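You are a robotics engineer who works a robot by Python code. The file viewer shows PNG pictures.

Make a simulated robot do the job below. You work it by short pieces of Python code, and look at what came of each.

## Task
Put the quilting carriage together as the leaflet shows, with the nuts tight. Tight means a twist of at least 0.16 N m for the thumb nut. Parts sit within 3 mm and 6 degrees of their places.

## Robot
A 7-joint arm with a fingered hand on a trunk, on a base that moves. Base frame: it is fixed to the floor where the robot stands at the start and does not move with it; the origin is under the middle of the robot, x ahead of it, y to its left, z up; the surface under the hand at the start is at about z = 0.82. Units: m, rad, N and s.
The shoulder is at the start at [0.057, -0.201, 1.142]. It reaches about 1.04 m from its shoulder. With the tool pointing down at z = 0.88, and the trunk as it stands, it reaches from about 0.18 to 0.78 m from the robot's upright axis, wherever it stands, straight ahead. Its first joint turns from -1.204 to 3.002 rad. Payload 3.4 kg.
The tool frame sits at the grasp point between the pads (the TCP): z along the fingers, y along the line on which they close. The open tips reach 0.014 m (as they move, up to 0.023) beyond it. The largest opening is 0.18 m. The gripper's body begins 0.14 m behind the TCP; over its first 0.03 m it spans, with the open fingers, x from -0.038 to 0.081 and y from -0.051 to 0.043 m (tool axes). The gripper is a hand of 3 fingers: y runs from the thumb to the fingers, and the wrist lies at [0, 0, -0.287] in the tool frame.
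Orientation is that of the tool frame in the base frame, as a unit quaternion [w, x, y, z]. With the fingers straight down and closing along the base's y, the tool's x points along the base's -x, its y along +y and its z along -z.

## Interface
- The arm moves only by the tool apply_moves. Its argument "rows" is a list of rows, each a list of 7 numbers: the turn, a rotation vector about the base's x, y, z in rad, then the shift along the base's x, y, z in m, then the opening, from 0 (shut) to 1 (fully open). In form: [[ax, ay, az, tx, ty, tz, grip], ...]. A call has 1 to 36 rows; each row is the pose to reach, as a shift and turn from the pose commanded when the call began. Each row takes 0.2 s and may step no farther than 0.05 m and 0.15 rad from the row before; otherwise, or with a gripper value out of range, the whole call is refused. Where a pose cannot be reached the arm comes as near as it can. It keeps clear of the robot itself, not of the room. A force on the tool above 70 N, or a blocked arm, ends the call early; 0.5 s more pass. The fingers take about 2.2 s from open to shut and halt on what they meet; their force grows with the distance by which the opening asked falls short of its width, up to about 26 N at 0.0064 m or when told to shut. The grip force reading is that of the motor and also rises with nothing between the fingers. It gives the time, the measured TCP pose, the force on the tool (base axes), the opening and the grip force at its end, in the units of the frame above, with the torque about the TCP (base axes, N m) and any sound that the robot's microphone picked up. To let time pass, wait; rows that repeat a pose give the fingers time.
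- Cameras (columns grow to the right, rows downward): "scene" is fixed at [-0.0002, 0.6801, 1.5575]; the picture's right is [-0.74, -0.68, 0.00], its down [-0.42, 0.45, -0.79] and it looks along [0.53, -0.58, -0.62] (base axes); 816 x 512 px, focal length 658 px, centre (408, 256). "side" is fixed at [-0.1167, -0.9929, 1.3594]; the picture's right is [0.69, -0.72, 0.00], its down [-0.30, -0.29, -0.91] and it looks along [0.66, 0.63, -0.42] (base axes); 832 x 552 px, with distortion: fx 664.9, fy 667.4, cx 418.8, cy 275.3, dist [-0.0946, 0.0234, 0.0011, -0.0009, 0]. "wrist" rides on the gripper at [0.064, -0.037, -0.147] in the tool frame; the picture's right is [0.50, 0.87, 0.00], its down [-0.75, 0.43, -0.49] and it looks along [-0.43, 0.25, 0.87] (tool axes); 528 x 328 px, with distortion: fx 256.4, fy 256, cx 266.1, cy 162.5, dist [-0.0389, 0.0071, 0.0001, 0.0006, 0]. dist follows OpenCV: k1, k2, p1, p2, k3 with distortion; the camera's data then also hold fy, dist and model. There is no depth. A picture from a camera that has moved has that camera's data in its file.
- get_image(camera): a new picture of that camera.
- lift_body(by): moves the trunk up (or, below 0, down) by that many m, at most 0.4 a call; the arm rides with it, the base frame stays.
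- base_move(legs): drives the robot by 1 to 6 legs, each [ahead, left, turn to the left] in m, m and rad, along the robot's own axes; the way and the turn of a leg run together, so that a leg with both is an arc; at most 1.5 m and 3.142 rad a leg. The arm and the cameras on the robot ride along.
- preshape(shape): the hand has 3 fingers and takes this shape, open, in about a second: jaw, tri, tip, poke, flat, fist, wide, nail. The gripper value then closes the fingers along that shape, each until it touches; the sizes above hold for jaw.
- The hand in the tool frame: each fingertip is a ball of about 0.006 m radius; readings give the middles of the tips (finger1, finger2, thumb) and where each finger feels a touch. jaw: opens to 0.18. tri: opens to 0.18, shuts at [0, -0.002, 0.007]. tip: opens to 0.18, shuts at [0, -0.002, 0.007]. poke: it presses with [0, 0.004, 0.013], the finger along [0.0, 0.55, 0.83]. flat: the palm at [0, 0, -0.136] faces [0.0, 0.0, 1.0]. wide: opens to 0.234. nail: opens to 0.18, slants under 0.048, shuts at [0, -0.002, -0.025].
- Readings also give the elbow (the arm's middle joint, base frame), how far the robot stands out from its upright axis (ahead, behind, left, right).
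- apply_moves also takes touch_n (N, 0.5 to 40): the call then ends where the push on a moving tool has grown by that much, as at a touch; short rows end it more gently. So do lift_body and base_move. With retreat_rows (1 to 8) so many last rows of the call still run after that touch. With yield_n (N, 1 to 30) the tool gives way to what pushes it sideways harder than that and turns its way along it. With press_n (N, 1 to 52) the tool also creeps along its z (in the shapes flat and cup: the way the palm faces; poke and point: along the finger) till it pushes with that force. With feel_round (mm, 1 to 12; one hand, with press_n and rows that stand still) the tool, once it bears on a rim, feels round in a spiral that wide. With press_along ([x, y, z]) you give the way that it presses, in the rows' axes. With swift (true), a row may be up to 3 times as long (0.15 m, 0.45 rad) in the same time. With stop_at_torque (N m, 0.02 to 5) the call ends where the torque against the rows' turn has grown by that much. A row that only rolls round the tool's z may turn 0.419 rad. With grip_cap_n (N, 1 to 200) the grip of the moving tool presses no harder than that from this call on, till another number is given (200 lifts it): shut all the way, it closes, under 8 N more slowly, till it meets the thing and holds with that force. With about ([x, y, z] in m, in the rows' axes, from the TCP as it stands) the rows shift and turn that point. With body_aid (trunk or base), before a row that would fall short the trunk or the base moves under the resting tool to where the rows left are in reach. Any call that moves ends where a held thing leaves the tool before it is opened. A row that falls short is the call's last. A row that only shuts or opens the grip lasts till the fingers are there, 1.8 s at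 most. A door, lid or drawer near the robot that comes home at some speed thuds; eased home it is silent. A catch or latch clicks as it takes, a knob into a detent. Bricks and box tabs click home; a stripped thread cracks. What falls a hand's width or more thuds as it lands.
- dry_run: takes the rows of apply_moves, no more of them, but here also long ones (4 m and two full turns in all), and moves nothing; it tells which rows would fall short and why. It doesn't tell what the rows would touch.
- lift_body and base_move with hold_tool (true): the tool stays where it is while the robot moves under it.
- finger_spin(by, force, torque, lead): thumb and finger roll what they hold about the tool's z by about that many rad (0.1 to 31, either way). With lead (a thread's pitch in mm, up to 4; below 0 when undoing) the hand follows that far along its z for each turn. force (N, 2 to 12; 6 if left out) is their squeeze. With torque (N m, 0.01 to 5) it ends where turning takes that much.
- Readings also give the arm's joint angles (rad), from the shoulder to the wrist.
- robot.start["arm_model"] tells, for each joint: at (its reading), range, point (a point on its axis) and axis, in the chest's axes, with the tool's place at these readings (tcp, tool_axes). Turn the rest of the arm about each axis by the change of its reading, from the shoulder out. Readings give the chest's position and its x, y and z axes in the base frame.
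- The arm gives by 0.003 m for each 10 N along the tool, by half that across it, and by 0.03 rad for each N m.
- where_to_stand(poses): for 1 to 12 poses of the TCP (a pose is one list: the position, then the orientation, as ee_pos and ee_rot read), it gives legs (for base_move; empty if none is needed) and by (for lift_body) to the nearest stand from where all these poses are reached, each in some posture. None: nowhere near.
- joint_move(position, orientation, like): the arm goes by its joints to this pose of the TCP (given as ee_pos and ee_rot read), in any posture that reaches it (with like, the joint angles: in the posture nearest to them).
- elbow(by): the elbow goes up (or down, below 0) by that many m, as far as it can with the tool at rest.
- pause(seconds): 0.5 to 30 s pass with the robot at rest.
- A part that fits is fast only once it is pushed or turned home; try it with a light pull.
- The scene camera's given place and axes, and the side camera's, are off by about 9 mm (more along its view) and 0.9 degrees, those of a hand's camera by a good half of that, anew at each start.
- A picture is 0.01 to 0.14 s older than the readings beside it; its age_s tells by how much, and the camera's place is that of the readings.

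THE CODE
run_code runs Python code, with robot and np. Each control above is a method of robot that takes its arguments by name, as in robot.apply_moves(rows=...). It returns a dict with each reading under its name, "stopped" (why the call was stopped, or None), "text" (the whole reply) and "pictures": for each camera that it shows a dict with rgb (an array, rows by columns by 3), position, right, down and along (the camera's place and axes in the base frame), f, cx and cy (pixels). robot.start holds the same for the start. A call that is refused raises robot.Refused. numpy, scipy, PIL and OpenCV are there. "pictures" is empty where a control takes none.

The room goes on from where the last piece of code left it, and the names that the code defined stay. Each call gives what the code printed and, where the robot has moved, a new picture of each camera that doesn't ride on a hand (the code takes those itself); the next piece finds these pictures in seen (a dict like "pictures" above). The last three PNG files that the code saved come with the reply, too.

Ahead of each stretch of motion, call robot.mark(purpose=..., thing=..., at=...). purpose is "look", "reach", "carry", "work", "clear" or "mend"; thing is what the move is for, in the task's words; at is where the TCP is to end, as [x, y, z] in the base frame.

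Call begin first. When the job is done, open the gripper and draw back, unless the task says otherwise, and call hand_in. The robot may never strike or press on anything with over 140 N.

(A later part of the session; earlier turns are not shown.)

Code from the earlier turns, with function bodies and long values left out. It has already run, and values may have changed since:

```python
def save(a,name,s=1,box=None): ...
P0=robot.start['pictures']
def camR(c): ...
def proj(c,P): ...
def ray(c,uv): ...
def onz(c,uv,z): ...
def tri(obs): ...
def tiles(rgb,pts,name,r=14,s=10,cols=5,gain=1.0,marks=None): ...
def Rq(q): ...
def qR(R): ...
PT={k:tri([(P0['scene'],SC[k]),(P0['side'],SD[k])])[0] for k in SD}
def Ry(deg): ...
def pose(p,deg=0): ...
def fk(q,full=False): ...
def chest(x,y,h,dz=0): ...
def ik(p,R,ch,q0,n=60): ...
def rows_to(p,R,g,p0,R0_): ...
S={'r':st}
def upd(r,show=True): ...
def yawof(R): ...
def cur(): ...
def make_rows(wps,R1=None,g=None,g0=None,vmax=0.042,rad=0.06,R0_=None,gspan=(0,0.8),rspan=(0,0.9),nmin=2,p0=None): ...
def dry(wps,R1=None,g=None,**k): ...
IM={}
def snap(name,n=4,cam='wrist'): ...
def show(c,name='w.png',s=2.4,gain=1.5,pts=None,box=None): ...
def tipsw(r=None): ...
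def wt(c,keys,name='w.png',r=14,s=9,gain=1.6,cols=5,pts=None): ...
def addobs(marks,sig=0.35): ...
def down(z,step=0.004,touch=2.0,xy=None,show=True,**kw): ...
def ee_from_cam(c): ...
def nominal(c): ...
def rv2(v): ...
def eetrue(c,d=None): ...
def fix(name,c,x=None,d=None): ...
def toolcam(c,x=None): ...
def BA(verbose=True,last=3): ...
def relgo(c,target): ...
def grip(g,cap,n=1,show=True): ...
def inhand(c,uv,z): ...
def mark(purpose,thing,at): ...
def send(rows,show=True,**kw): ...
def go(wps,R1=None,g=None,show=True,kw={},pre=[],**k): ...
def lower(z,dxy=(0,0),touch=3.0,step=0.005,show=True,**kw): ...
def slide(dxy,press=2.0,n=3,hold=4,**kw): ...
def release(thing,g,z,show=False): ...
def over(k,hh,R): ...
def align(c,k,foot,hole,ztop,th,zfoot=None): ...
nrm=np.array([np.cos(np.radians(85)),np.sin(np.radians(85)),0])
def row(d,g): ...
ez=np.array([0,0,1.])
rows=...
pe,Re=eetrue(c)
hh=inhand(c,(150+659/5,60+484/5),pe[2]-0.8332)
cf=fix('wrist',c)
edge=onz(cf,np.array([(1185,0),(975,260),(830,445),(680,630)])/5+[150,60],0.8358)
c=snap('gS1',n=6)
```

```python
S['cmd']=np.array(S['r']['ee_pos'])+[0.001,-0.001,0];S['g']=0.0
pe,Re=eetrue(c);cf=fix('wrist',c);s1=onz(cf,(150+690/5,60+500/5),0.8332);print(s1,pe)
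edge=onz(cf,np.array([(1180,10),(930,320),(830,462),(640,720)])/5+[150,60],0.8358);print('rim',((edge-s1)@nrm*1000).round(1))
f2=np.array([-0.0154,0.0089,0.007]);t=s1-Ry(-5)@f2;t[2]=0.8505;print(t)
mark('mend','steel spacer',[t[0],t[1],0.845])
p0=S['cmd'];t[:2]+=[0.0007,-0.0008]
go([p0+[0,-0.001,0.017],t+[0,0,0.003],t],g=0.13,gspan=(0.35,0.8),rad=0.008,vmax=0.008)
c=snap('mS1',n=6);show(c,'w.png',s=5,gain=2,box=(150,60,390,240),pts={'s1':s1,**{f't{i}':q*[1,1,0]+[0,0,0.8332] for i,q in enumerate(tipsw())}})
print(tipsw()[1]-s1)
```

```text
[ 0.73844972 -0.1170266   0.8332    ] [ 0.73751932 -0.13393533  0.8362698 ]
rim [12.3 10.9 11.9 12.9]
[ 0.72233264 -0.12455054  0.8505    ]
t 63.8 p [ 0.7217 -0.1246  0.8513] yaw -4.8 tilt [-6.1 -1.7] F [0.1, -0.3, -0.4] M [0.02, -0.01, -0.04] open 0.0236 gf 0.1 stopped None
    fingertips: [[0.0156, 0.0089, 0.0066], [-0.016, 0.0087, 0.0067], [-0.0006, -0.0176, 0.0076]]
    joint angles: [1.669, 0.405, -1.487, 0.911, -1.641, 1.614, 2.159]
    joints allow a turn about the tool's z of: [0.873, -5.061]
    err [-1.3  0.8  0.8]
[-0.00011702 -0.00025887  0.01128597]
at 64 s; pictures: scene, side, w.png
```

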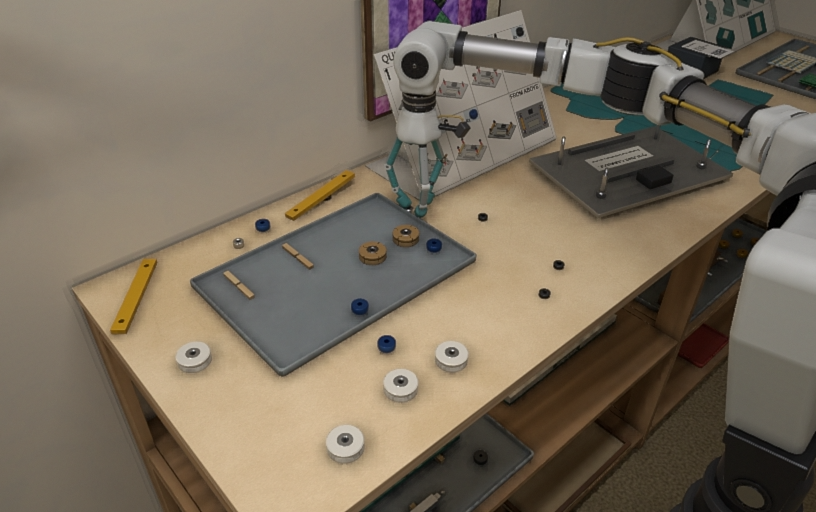

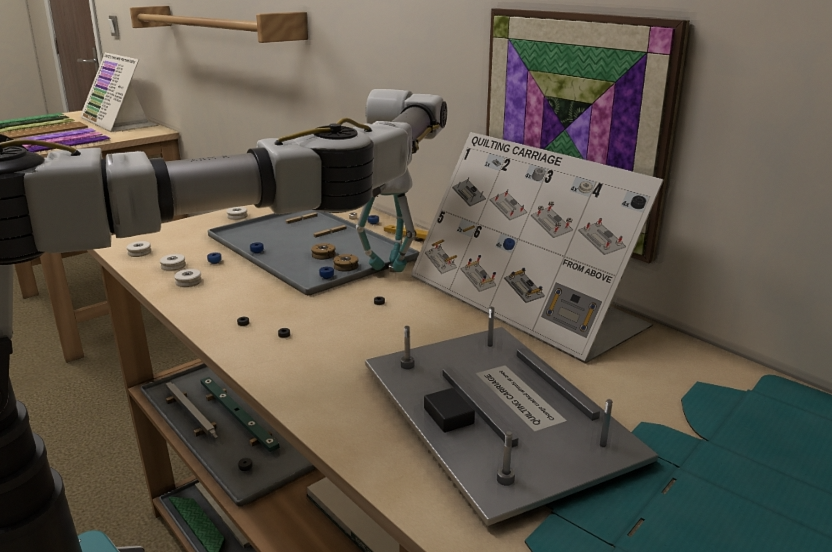

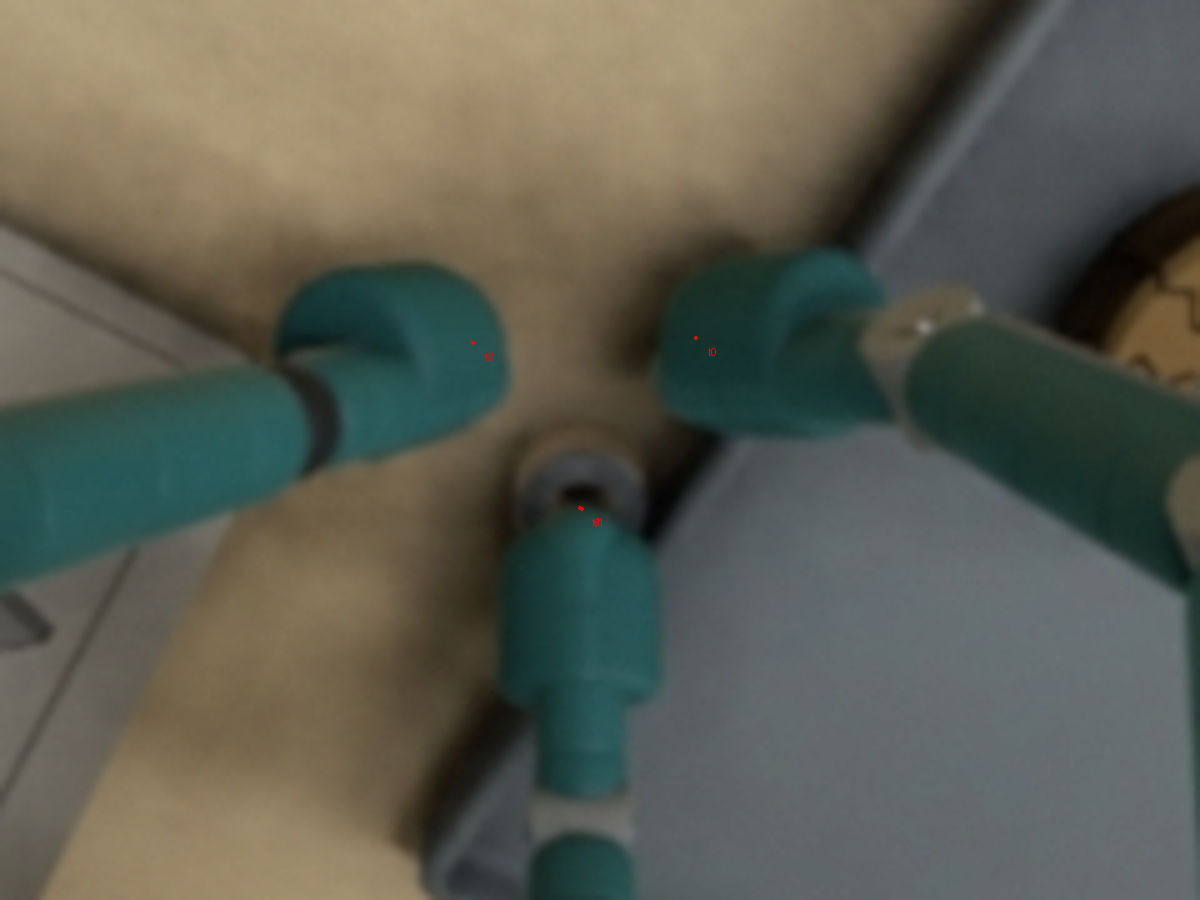

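```python
lower(0.841,touch=1.5,step=0.002)
if S['r']['stopped'] and cur()[0][2]>0.842:
    d=np.array([-0.012,-0.017,0])
    send([row(d*u,S['g']) for u in (0.08,0.25,0.5,0.75,0.92,1)],press_n=2)
c=snap('mS1',n=6);show(c,'w.png',s=5,gain=2,box=(150,60,390,240),pts={'s1':s1,**{f't{i}':q*[1,1,0]+[0,0,0.8332] for i,q in enumerate(tipsw())}})
```

```text
t 65.5 p [ 0.7231 -0.1251  0.8437] yaw -4.8 tilt [-6.1 -1.7] F [-1.3, 0.2, 2.1] M [-0.05, -0.03, 0.01] open 0.0237 gf 0.0 stopped stopped in row 5: the force on the tool changed by as much as was asked; the commanded pose now lies on the row's line, as far along as the tool got
    fingertips: [[0.0156, 0.0089, 0.0066], [-0.0152, 0.0091, 0.0078], [-0.0006, -0.0176, 0.0076]]
    touch: [-, [-0.016, 0.0094, 0.0118], -]
    joint angles: [1.66, 0.403, -1.489, 0.909, -1.644, 1.604, 2.159]
    joints allow a turn about the tool's z of: [0.873, -5.061]
    stopped in row 5: the force on the tool changed by as much as was asked; the commanded pose now lies on the row's line, as far along as the tool got
    err [0.1 0.3 0. ]
t 67.2 p [ 0.7097 -0.1418  0.8422] yaw -4.8 tilt [-6.1 -1.7] F [0.1, 0.4, 1.1] M [0.01, -0.03, -0.02] open 0.0239 gf 0.1 stopped None
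    fingertips: [[0.0156, 0.0089, 0.0066], [-0.0157, 0.0078, 0.007], [-0.0006, -0.0176, 0.0076]]
    touch: [-, [-0.0169, 0.007, 0.0114], -]
    joint angles: [1.656, 0.468, -1.487, 0.993, -1.642, 1.606, 2.178]
    joints allow a turn about the tool's z of: [0.873, -5.061]
    err [-1.3  0.6  0. ]
at 67 s; pictures: scene, side, w.png
```

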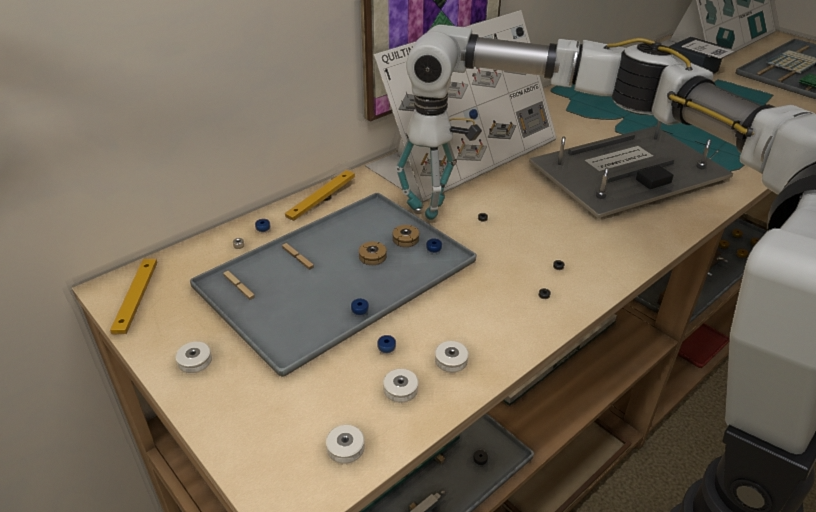

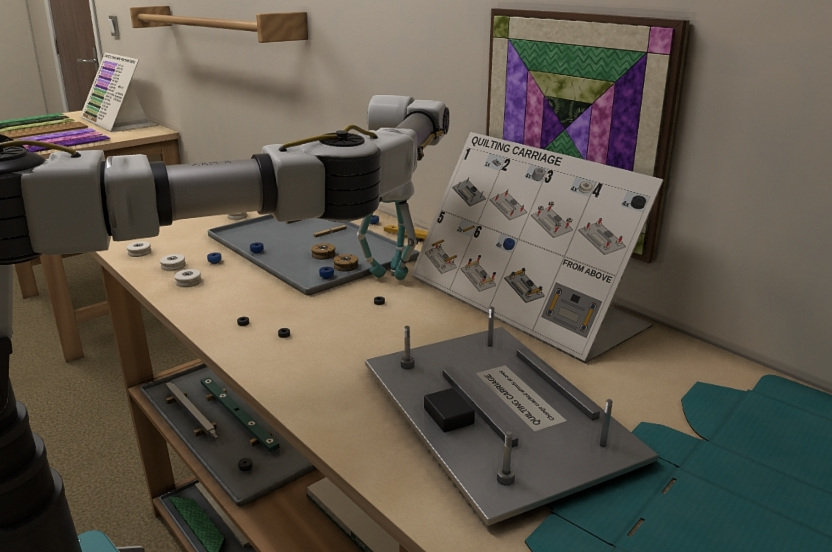

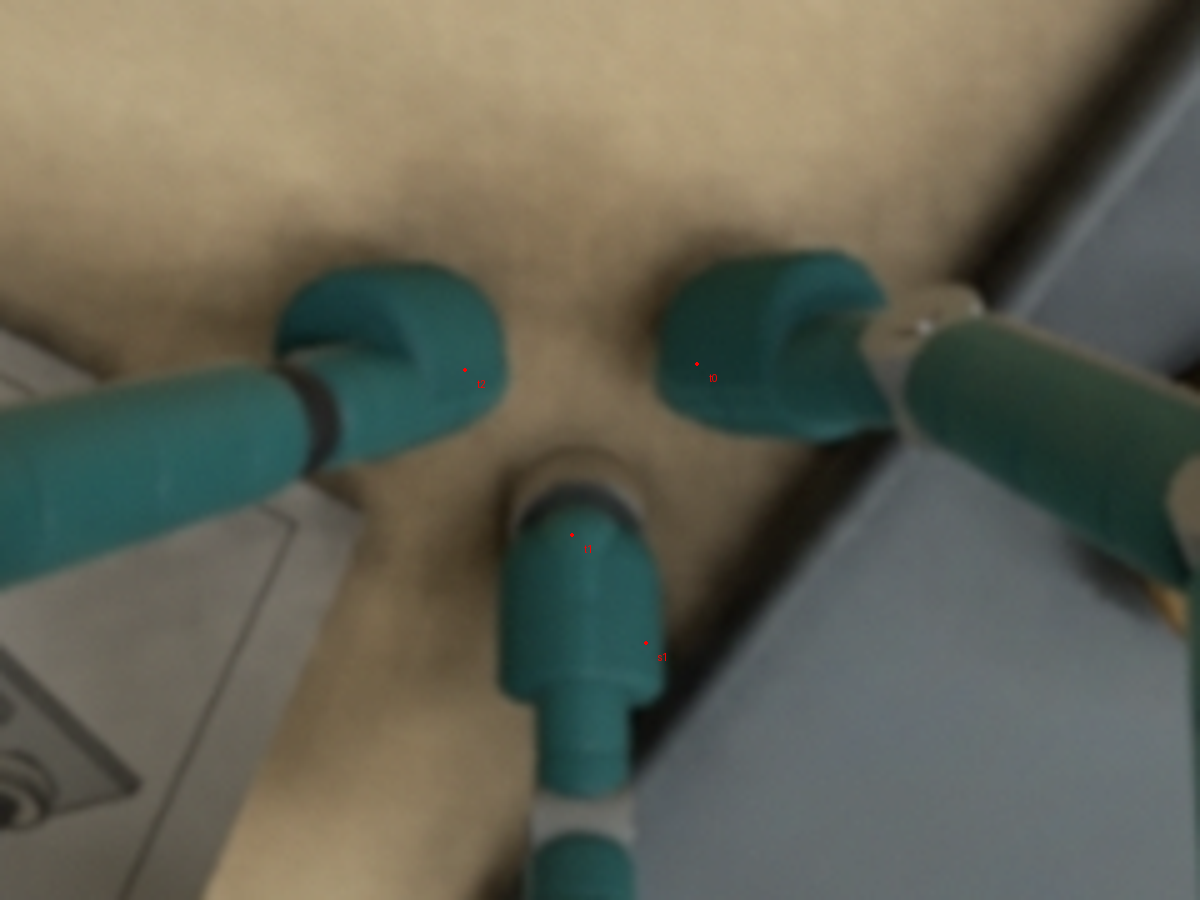

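```python
pe,Re=eetrue(c);cf=fix('wrist',c)
s1=pe+Re@np.array([-0.0157,0.009,0.009]);print(s1,onz(cf,(150+578/5,60+548/5),0.8332))
t=np.array([s1[0],s1[1],0.8360]);p0=S['cmd']
mark('reach','steel spacer',t)
go([p0+[0,0,0.014],t+[0,0,0.020],t],g=0.18,gspan=(0.2,0.6),rad=0.006,vmax=0.008)
c=snap('dS1');hh=inhand(c,proj(toolcam(c),[0,0,0.003])[0],0.003)
show(c,'w.png',s=5,gain=2,box=(150,60,390,240),pts={'s1':s1,'tcp':eetrue(c)[0]*[1,1,0]+[0,0,0.8332]})
```

```text
[ 0.72598645 -0.1342748   0.83391639] [ 0.72760615 -0.133664    0.8332    ]
t 69.6 p [ 0.7249 -0.1342  0.8382] yaw -4.8 tilt [-6.1 -1.7] F [0.3, 0.0, 0.4] M [0.02, 0.01, -0.01] open 0.033 gf 0.0 stopped None
    fingertips: [[0.0192, 0.0117, 0.0077], [-0.0202, 0.0108, 0.0066], [0.0002, -0.0226, 0.0067]]
    joint angles: [1.651, 0.412, -1.489, 0.901, -1.648, 1.595, 2.14]
    joints allow a turn about the tool's z of: [0.873, -5.061]
    err [-1.1  0.1  2.2]
at 70 s; pictures: scene, side, w.png
```

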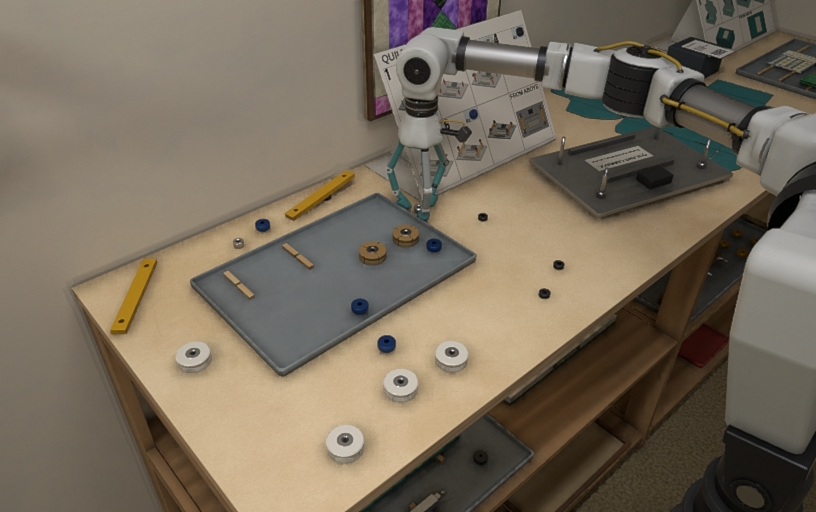

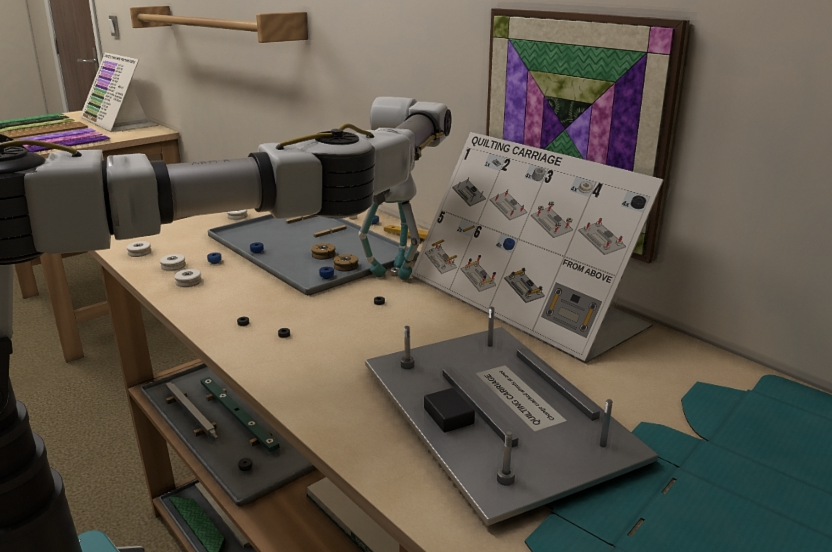

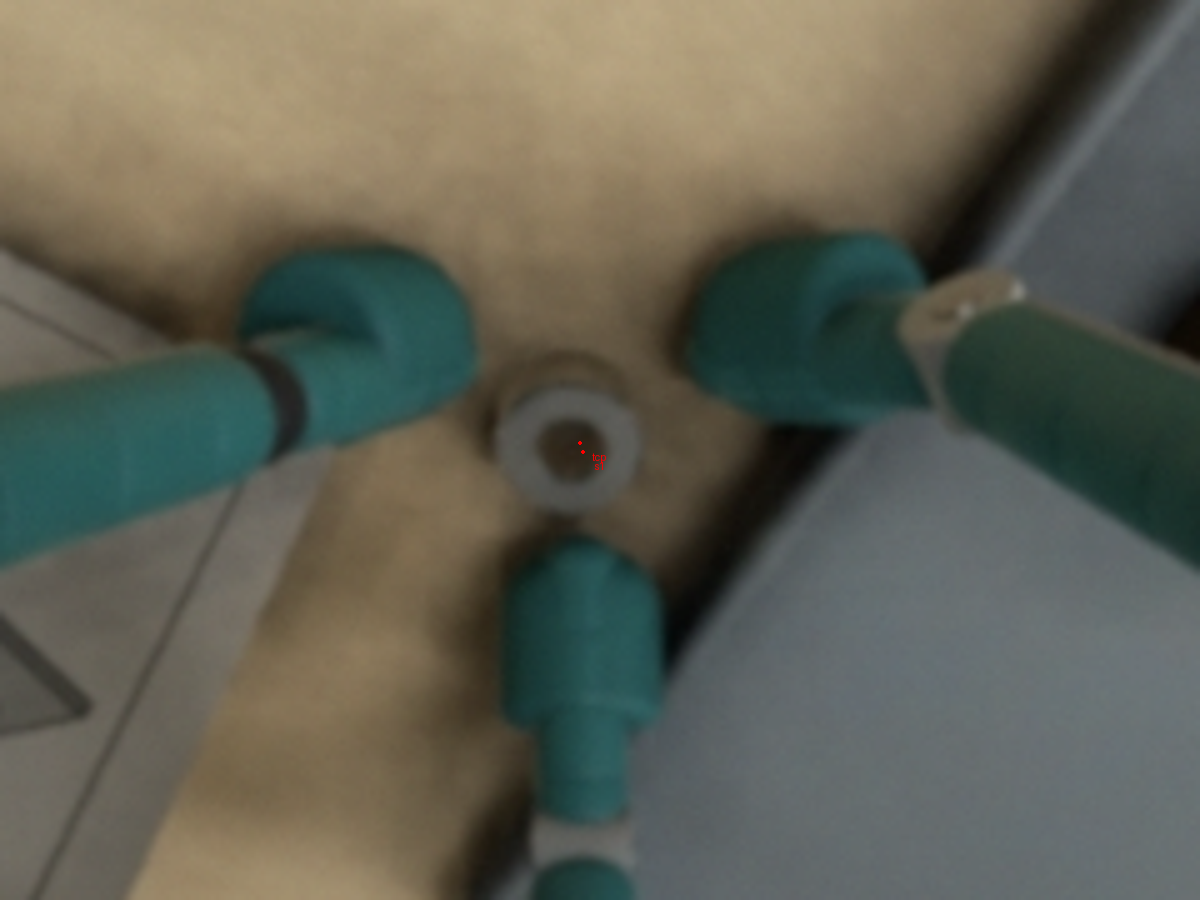

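```python
print(ee_from_cam(c)[0])
def sync(c,w=1.0):
    S['cmd']=S['cmd']+w*(eetrue(c)[0]-S['cmd'])
sync(c,0.8)
def pick(d,cap,gmid=None):
    rows=[row(d,gmid if gmid is not None else S['g']),row(d,0)]
    return send(rows,grip_cap_n=cap)
pick([0.001,-0.0005,0.8360-S['cmd'][2]],12)
c=snap('gS1');show(c,'w.png',s=8,gain=2.2,box=(205,90,325,195),pts={})
```

```text
[ 0.72551954 -0.13568713  0.83695208]
t 71.0 p [ 0.7261 -0.1347  0.8348] yaw -4.8 tilt [-6.1 -1.7] F [0.6, -0.4, 0.1] M [-0.01, 0.01, -0.01] open 0.016 gf 8.2 stopped None
    fingertips: [[0.0108, 0.0072, 0.0067], [-0.0129, 0.008, 0.0078], [-0.0003, -0.013, 0.0075]]
    touch: [[0.0077, 0.005, 0.0069], [-0.0102, 0.0066, 0.0072], [0.0001, -0.0092, 0.0074]]
    joint angles: [1.649, 0.41, -1.489, 0.897, -1.649, 1.593, 2.138]
    joints allow a turn about the tool's z of: [0.873, -5.061]
    err [-0.3  0.6 -1.2]
at 71 s; pictures: scene, side, w.png
```

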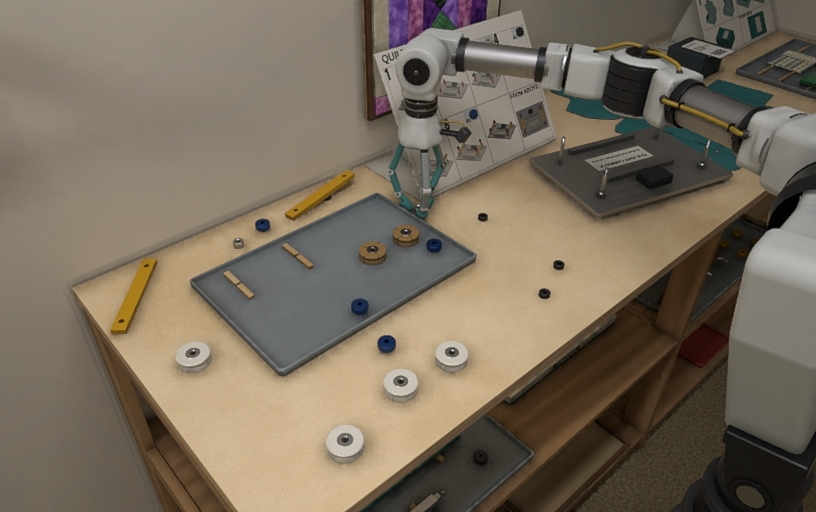

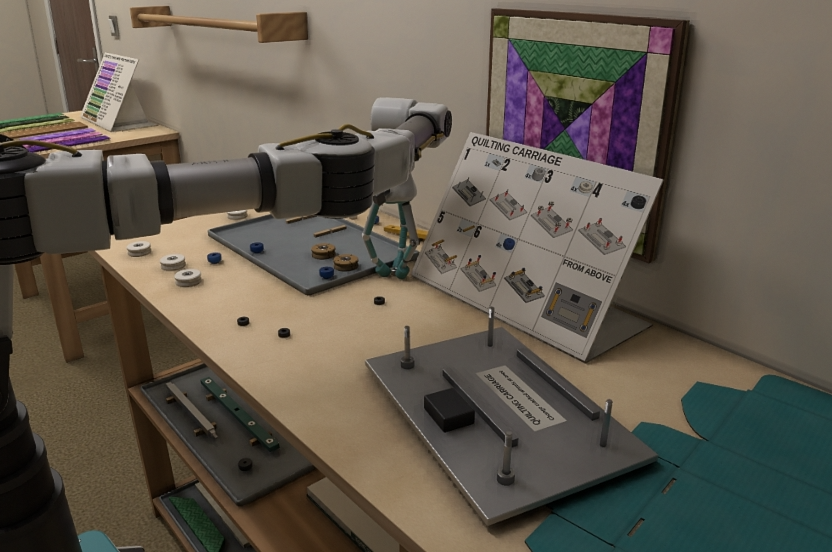

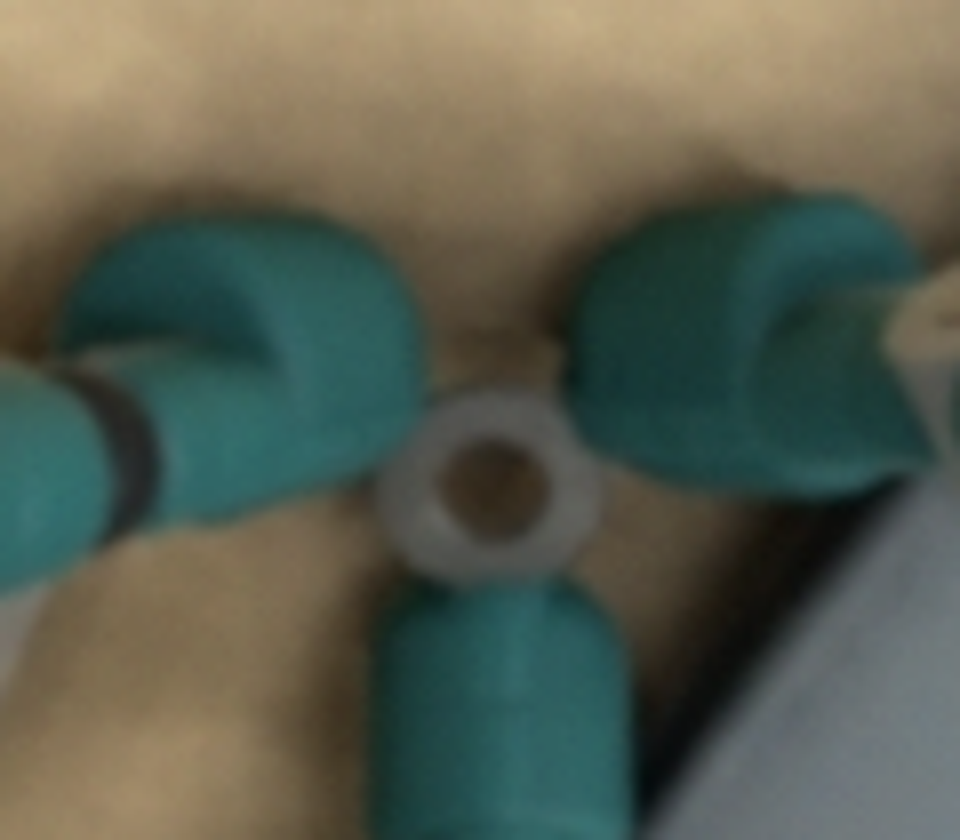

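```python
zt=eetrue(c)[0][2]-0.8332;hh=inhand(c,(266.6,151.1),zt);print(hh)
T=over('T4',hh,Ry(-5));p0=S['cmd'];zc=0.904+zt+0.012
mark('carry','steel spacer',[T[0],T[1],0.854])
go([p0+[-0.01,0.002,0.07],[0.60,-0.28,0.965],[T[0],T[1],0.968],[T[0],T[1],zc+0.005]],rad=0.05,vmax=0.044)
c=snap('hT4',n=6);show(c,'w.png',s=8,gain=2.5,box=(205,90,325,195))
```

```text
[-0.00064378  0.00073775  0.00242882]
t 75.5 p [ 0.5156 -0.7125  0.9218] yaw -4.8 tilt [-6.1 -1.7] F [-0.3, 0.3, -0.7] M [-0.01, -0.03, 0.03] open 0.0166 gf 8.4 stopped None
    fingertips: [[0.0109, 0.0061, 0.0076], [-0.0129, 0.008, 0.0078], [-0.0003, -0.013, 0.0075]]
    touch: [[0.0077, 0.0041, 0.0072], [-0.0101, 0.0053, 0.0069], [-0.0002, -0.0092, 0.0068]]
    joint angles: [1.78, 1.3, -1.417, 0.806, -1.726, 1.752, 1.147]
    joints allow a turn about the tool's z of: [1.745, -4.014]
    err [ 0.1 -0.5 -1.6]
at 76 s; pictures: scene, side, w.png
```

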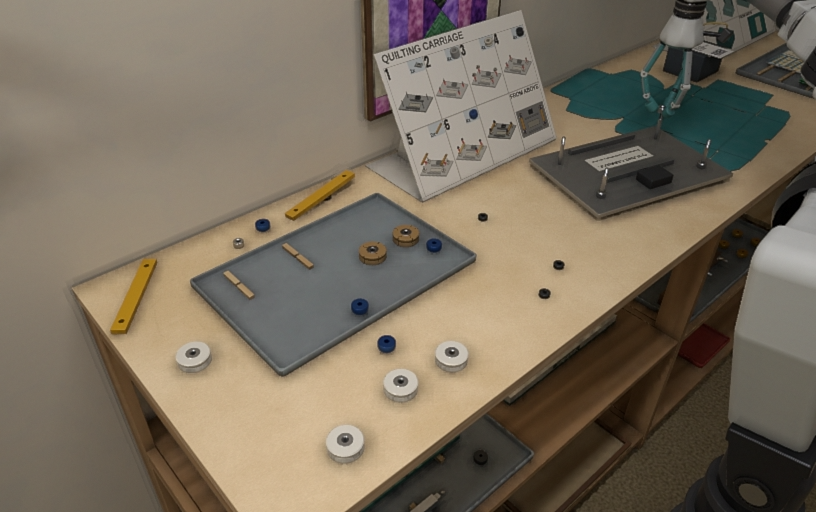

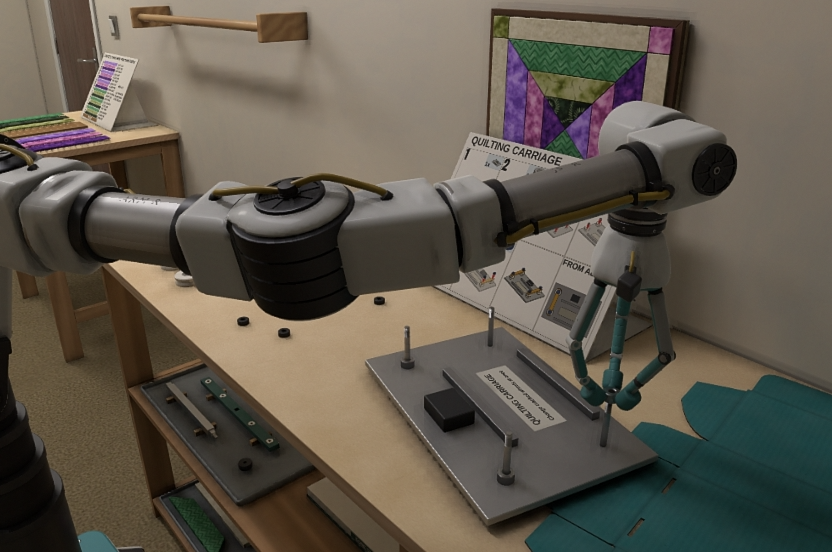

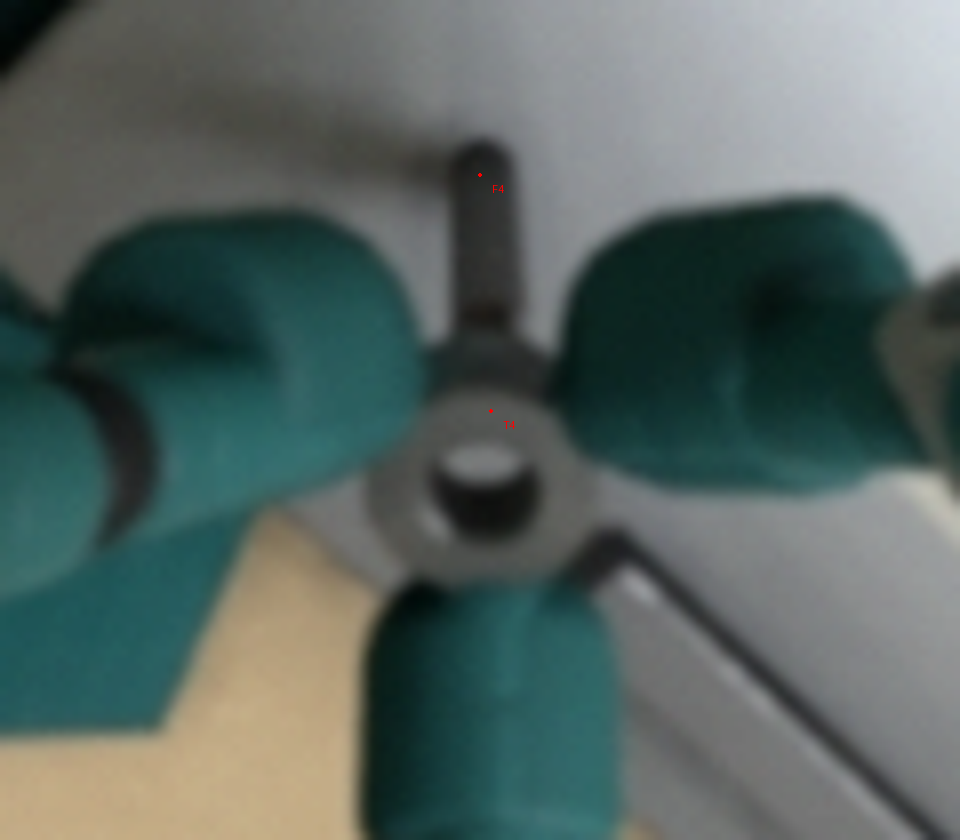

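```python
def U(x,y,s=8,o=(205,90)): return (o[0]+x/s,o[1]+y/s)
d=align(c,'4',U(482,168),U(484,491),zt,0.012)
lower(0.849,d[:2],touch=4)
c=snap('i');show(c,'w.png',s=8,gain=2.5,box=(205,90,325,195))
```

```text
wrist [ 10.3 -12.3  -1.   -2.1  -2.6  -2.8] [1.3 1.1 1.  0.6 0.7 0.6]
wrist 1 rms 0.1 F4 [-0.   0.1] [ 0.  -0.1 -0.   0.3  0.1  0.1]
foot seen - stud [-0.1 -0.4]
inhand [-1.2  0.2  2.4] ee-cmd [ 0.2  0.  -1.4] needed [-1.   0.5 -3.5]
t 76.5 p [ 0.5145 -0.7126  0.9198] yaw -4.8 tilt [-6.1 -1.7] F [-0.5, -0.5, 0.7] M [0.01, 0.02, 0.02] open 0.0167 gf 11.0 stopped stopped in row 3: the force on the tool changed by as much as was asked; the commanded pose now lies on the row's line, as far along as the tool got
    fingertips: [[0.0103, 0.0061, 0.0062], [-0.0129, 0.008, 0.0078], [-0.0003, -0.013, 0.0075]]
    touch: [[0.0069, 0.0034, 0.0058], [-0.0116, 0.0051, 0.0071], [-0.0003, -0.0096, 0.0075]]
    joint angles: [1.773, 1.304, -1.415, 0.812, -1.724, 1.751, 1.15]
    joints allow a turn about the tool's z of: [1.745, -4.014]
    stopped in row 3: the force on the tool changed by as much as was asked; the commanded pose now lies on the row's line, as far along as the tool got
    err [ 0.  -1.1  0. ]
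at 77 s; pictures: scene, side, w.png
```

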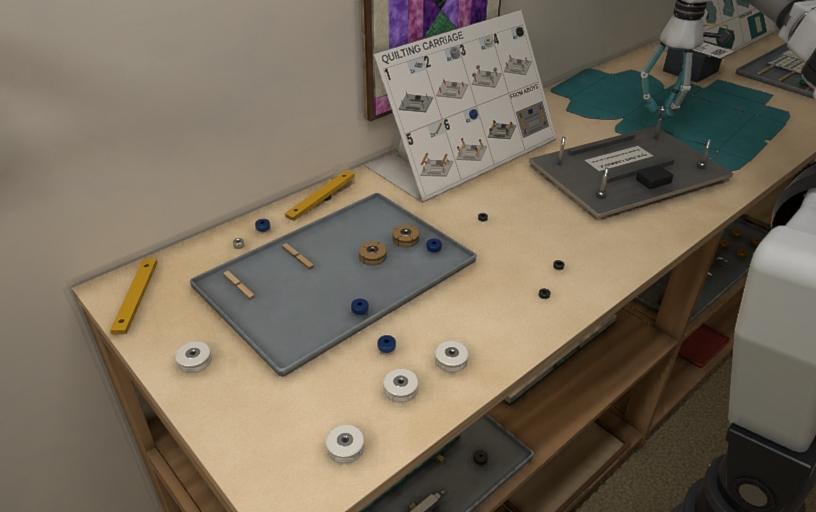

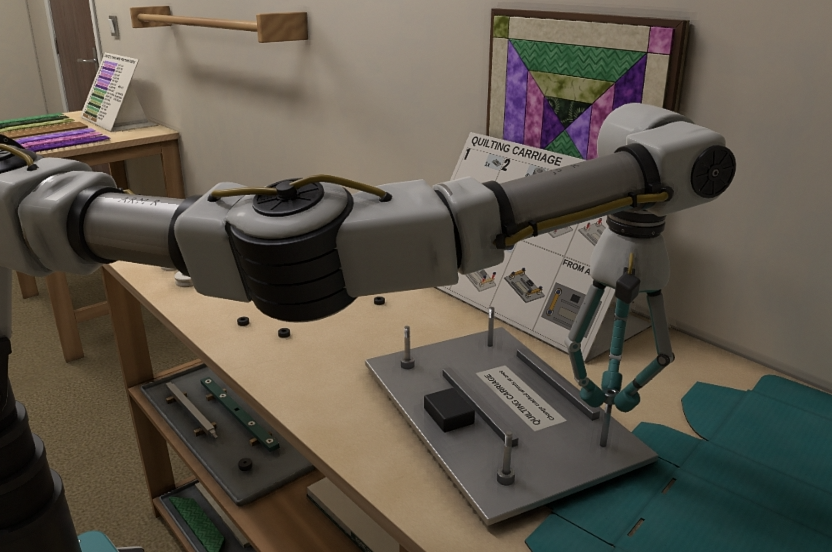

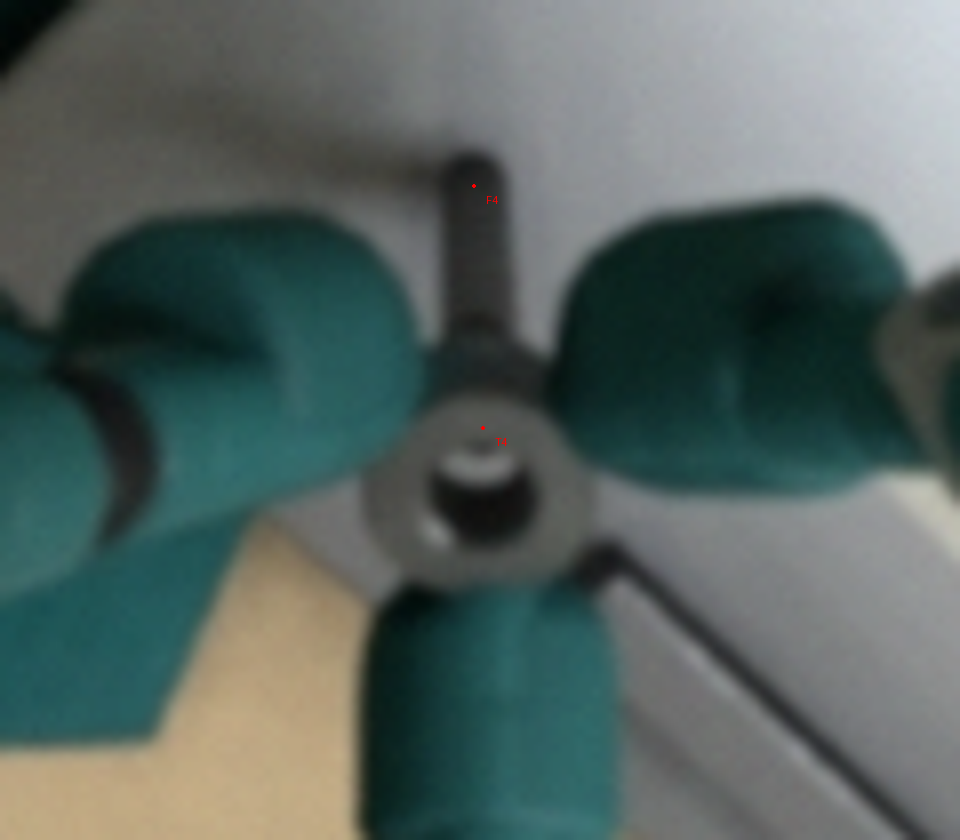

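```python
d=align(c,'4',U(474,182),U(483,497),zt,0.012)
pe,Re=eetrue(c);cf=fix('wrist',c);hh=inhand(c,U(483,497),zt)
print((proj(cf,[pe+Re@(hh+[0,0,0.012]),PT['T4']])-[205,90])*8)
b=snap('b',cam='side',n=6);show(b,'s.png',s=12,gain=1.8,box=(570,370,650,455),pts={'T4':PT['T4'],'h':pe+Re@hh,'F4':PT['F4']})
```

```text
wrist [ 10.3 -12.3  -1.1  -2.1  -2.6  -2.8] [1.3 1.1 1.  0.6 0.7 0.6]
wrist 1 rms 0.07 F4 [0.  0.1] [ 0.  -0.1  0.   0.2  0.1  0.1]
foot seen - stud [-0.1 -0.5]
inhand [-1.7  0.4  2.4] ee-cmd [-0.1 -0.2  0.1] needed [-0.3 -0.  -1.3]
[[481.81001914 433.52827416]
 [483.0222772  424.27483796]]
at 77 s; pictures: s.png
```

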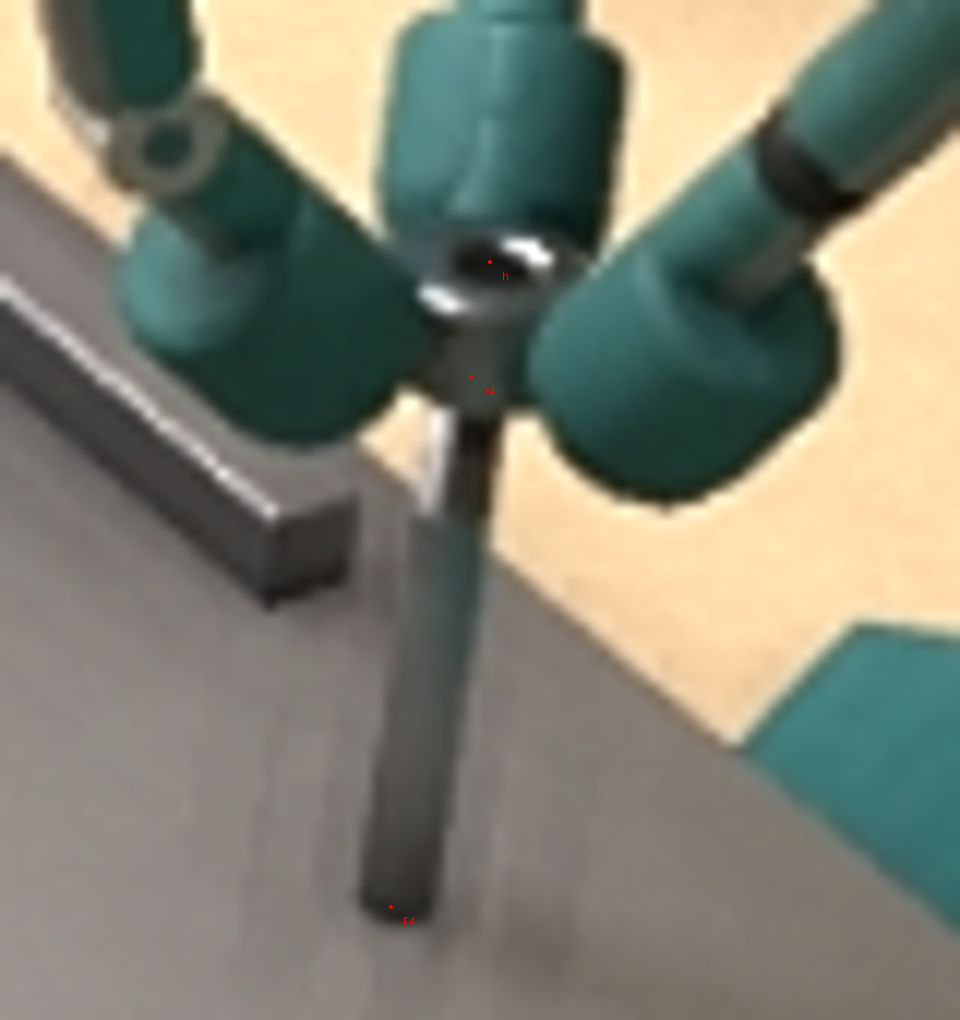

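```python
slide((-0.0007,-0.0003),press=2,n=1,hold=5)
if cur()[0][2]<0.917: lower(0.849,touch=4)
c=snap('i');show(c,'w.png',s=8,gain=2.5,box=(205,90,325,195))
```

```text
t 78.1 p [ 0.5124 -0.7114  0.9165] yaw -4.8 tilt [-6.1 -1.7] F [-0.6, -0.5, -0.7] M [-0.01, -0.02, -0.01] open 0.0163 gf 8.1 stopped None
    mean force: [0.17, -0.17, -0.25]
    fingertips: [[0.0115, 0.0065, 0.007], [-0.0129, 0.008, 0.0078], [-0.0003, -0.013, 0.0075]]
    touch: [[0.0064, 0.0041, 0.0071], [-0.0092, 0.005, 0.0067], [-0.0011, -0.0092, 0.0063]]
    joint angles: [1.765, 1.311, -1.415, 0.82, -1.719, 1.744, 1.152]
    joints allow a turn about the tool's z of: [1.745, -4.014]
    err [-1.4  0.4  0. ]
t 81.6 p [ 0.5126 -0.7112  0.8559] yaw -4.8 tilt [-6.1 -1.7] F [0.1, -0.4, 1.9] M [0.01, -0.02, 0.0] open 0.0168 gf 10.7 stopped stopped in row 14: the force on the tool changed by as much as was asked; the commanded pose now lies on the row's line, as far along as the tool got
    fingertips: [[0.0115, 0.0065, 0.007], [-0.0123, 0.0068, 0.0064], [-0.0003, -0.013, 0.0075]]
    touch: [[0.0076, 0.0038, 0.0065], [-0.0093, 0.0044, 0.0063], [-0.0001, -0.0103, 0.0064]]
    joint angles: [1.621, 1.326, -1.422, 0.838, -1.642, 1.613, 1.164]
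    joints allow a turn about the tool's z of: [1.745, -4.014]
    stopped in row 14: the force on the tool changed by as much as was asked; the commanded pose now lies on the row's line, as far along as the tool got
    err [-1.2  0.6  0. ]
at 82 s; pictures: scene, side, w.png
```

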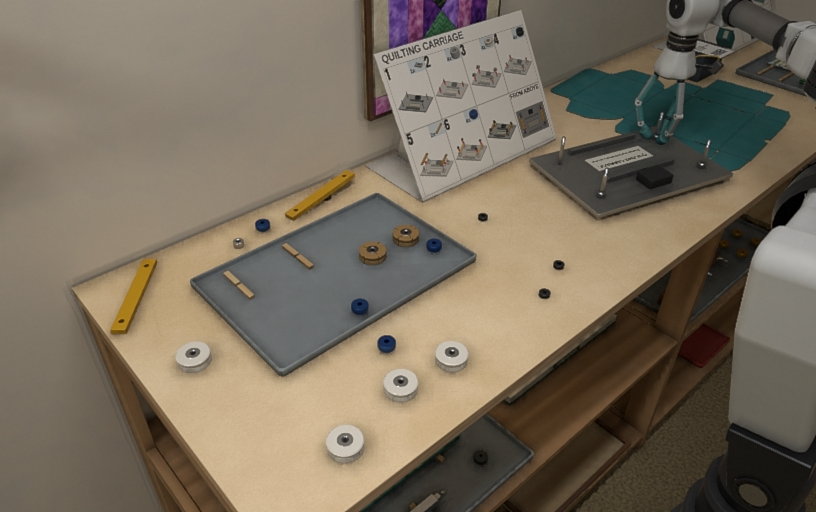

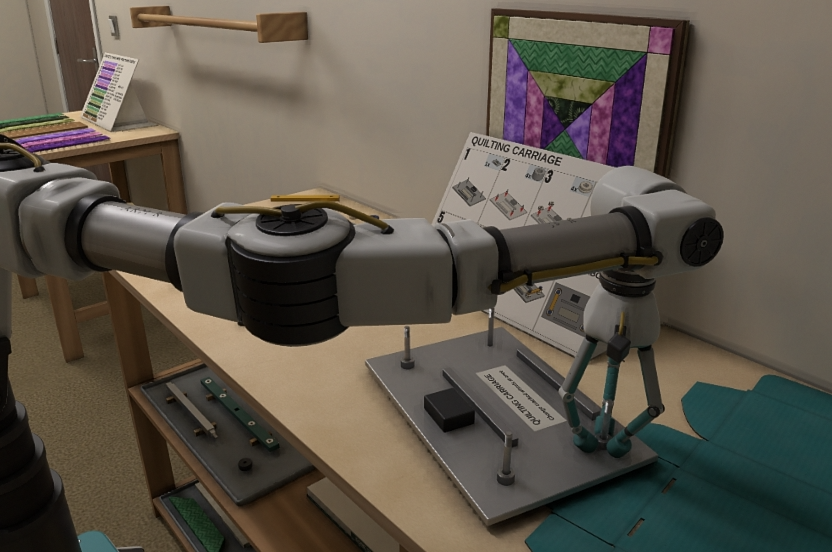

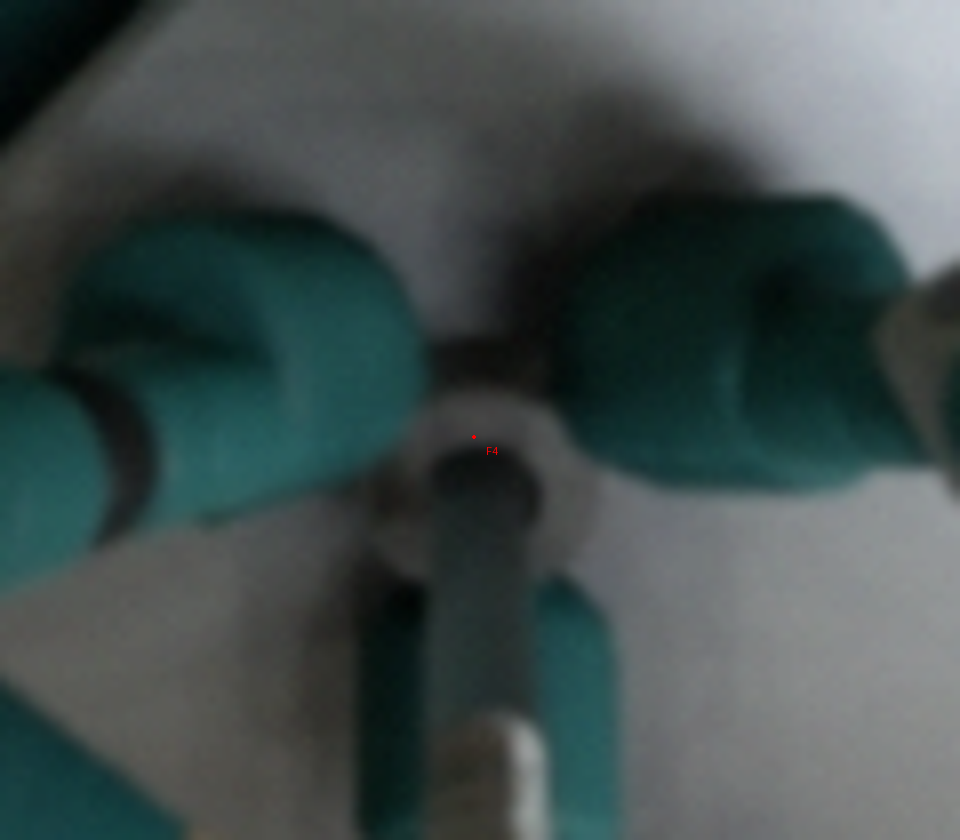

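```python
release('steel spacer',0.18,0.95,True)
c=snap('rT4',n=6)
show(IM['hT3'],'a.png',s=6,gain=3.5,box=(370,0,528,170),pts={})
a=P0['scene'];show(a,'b.png',s=2.6,gain=2.2,box=(400,150,816,512),pts={})
show(c,'w.png',gain=2.2)
print(S['r']['text'])
```

```text
t 84.5 p [ 0.5121 -0.7117  0.9493] yaw -4.8 tilt [-6.1 -1.7] F [0.1, 0.2, 0.1] M [0.02, 0.01, 0.03] open 0.0305 gf 0.0 stopped None
    fingertips: [[0.0199, 0.0105, 0.0082], [-0.0193, 0.0114, 0.0072], [0.0, -0.0213, 0.0085]]
    joint angles: [1.813, 1.292, -1.365, 0.796, -1.782, 1.817, 1.136]
    joints allow a turn about the tool's z of: [1.745, -4.014]
    err [-1.7  0.1 -0.7]
t: 84.5
ee_pos: [0.5121, -0.7117, 0.9493]
ee_rot: [-0.003, 0.042, 0.999, -0.001]
force: [0.1, 0.2, 0.1]
wrist_torque: [0.02, 0.01, 0.03]
opening: 0.0305
grip_force: 0.0
shape: tip
fingertips: [[0.0199, 0.0105, 0.0082], [-0.0193, 0.0114, 0.0072], [0.0, -0.0213, 0.0085]]
joint angles: [1.813, 1.292, -1.365, 0.796, -1.782, 1.817, 1.136]
elbow: [0.1931, -0.5621, 1.1669]
joints allow a turn about the tool's z of: [1.745, -4.014]
trunk travel left (down, up): [-0.249, 0.294]
robot x, y, heading: [-0.0036, 0.0032, 0.005]
stands out: [0.58, 0.256, 0.238, 0.821]
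chest position: [0.0411, -0.0083, 1.1422]
chest axes: [[0.9918, 0.0009, -0.128], [0.0, 1.0, 0.007], [0.128, -0.007, 0.9918]]
at 84 s; pictures: scene, side, a.png, b.png, w.png
```

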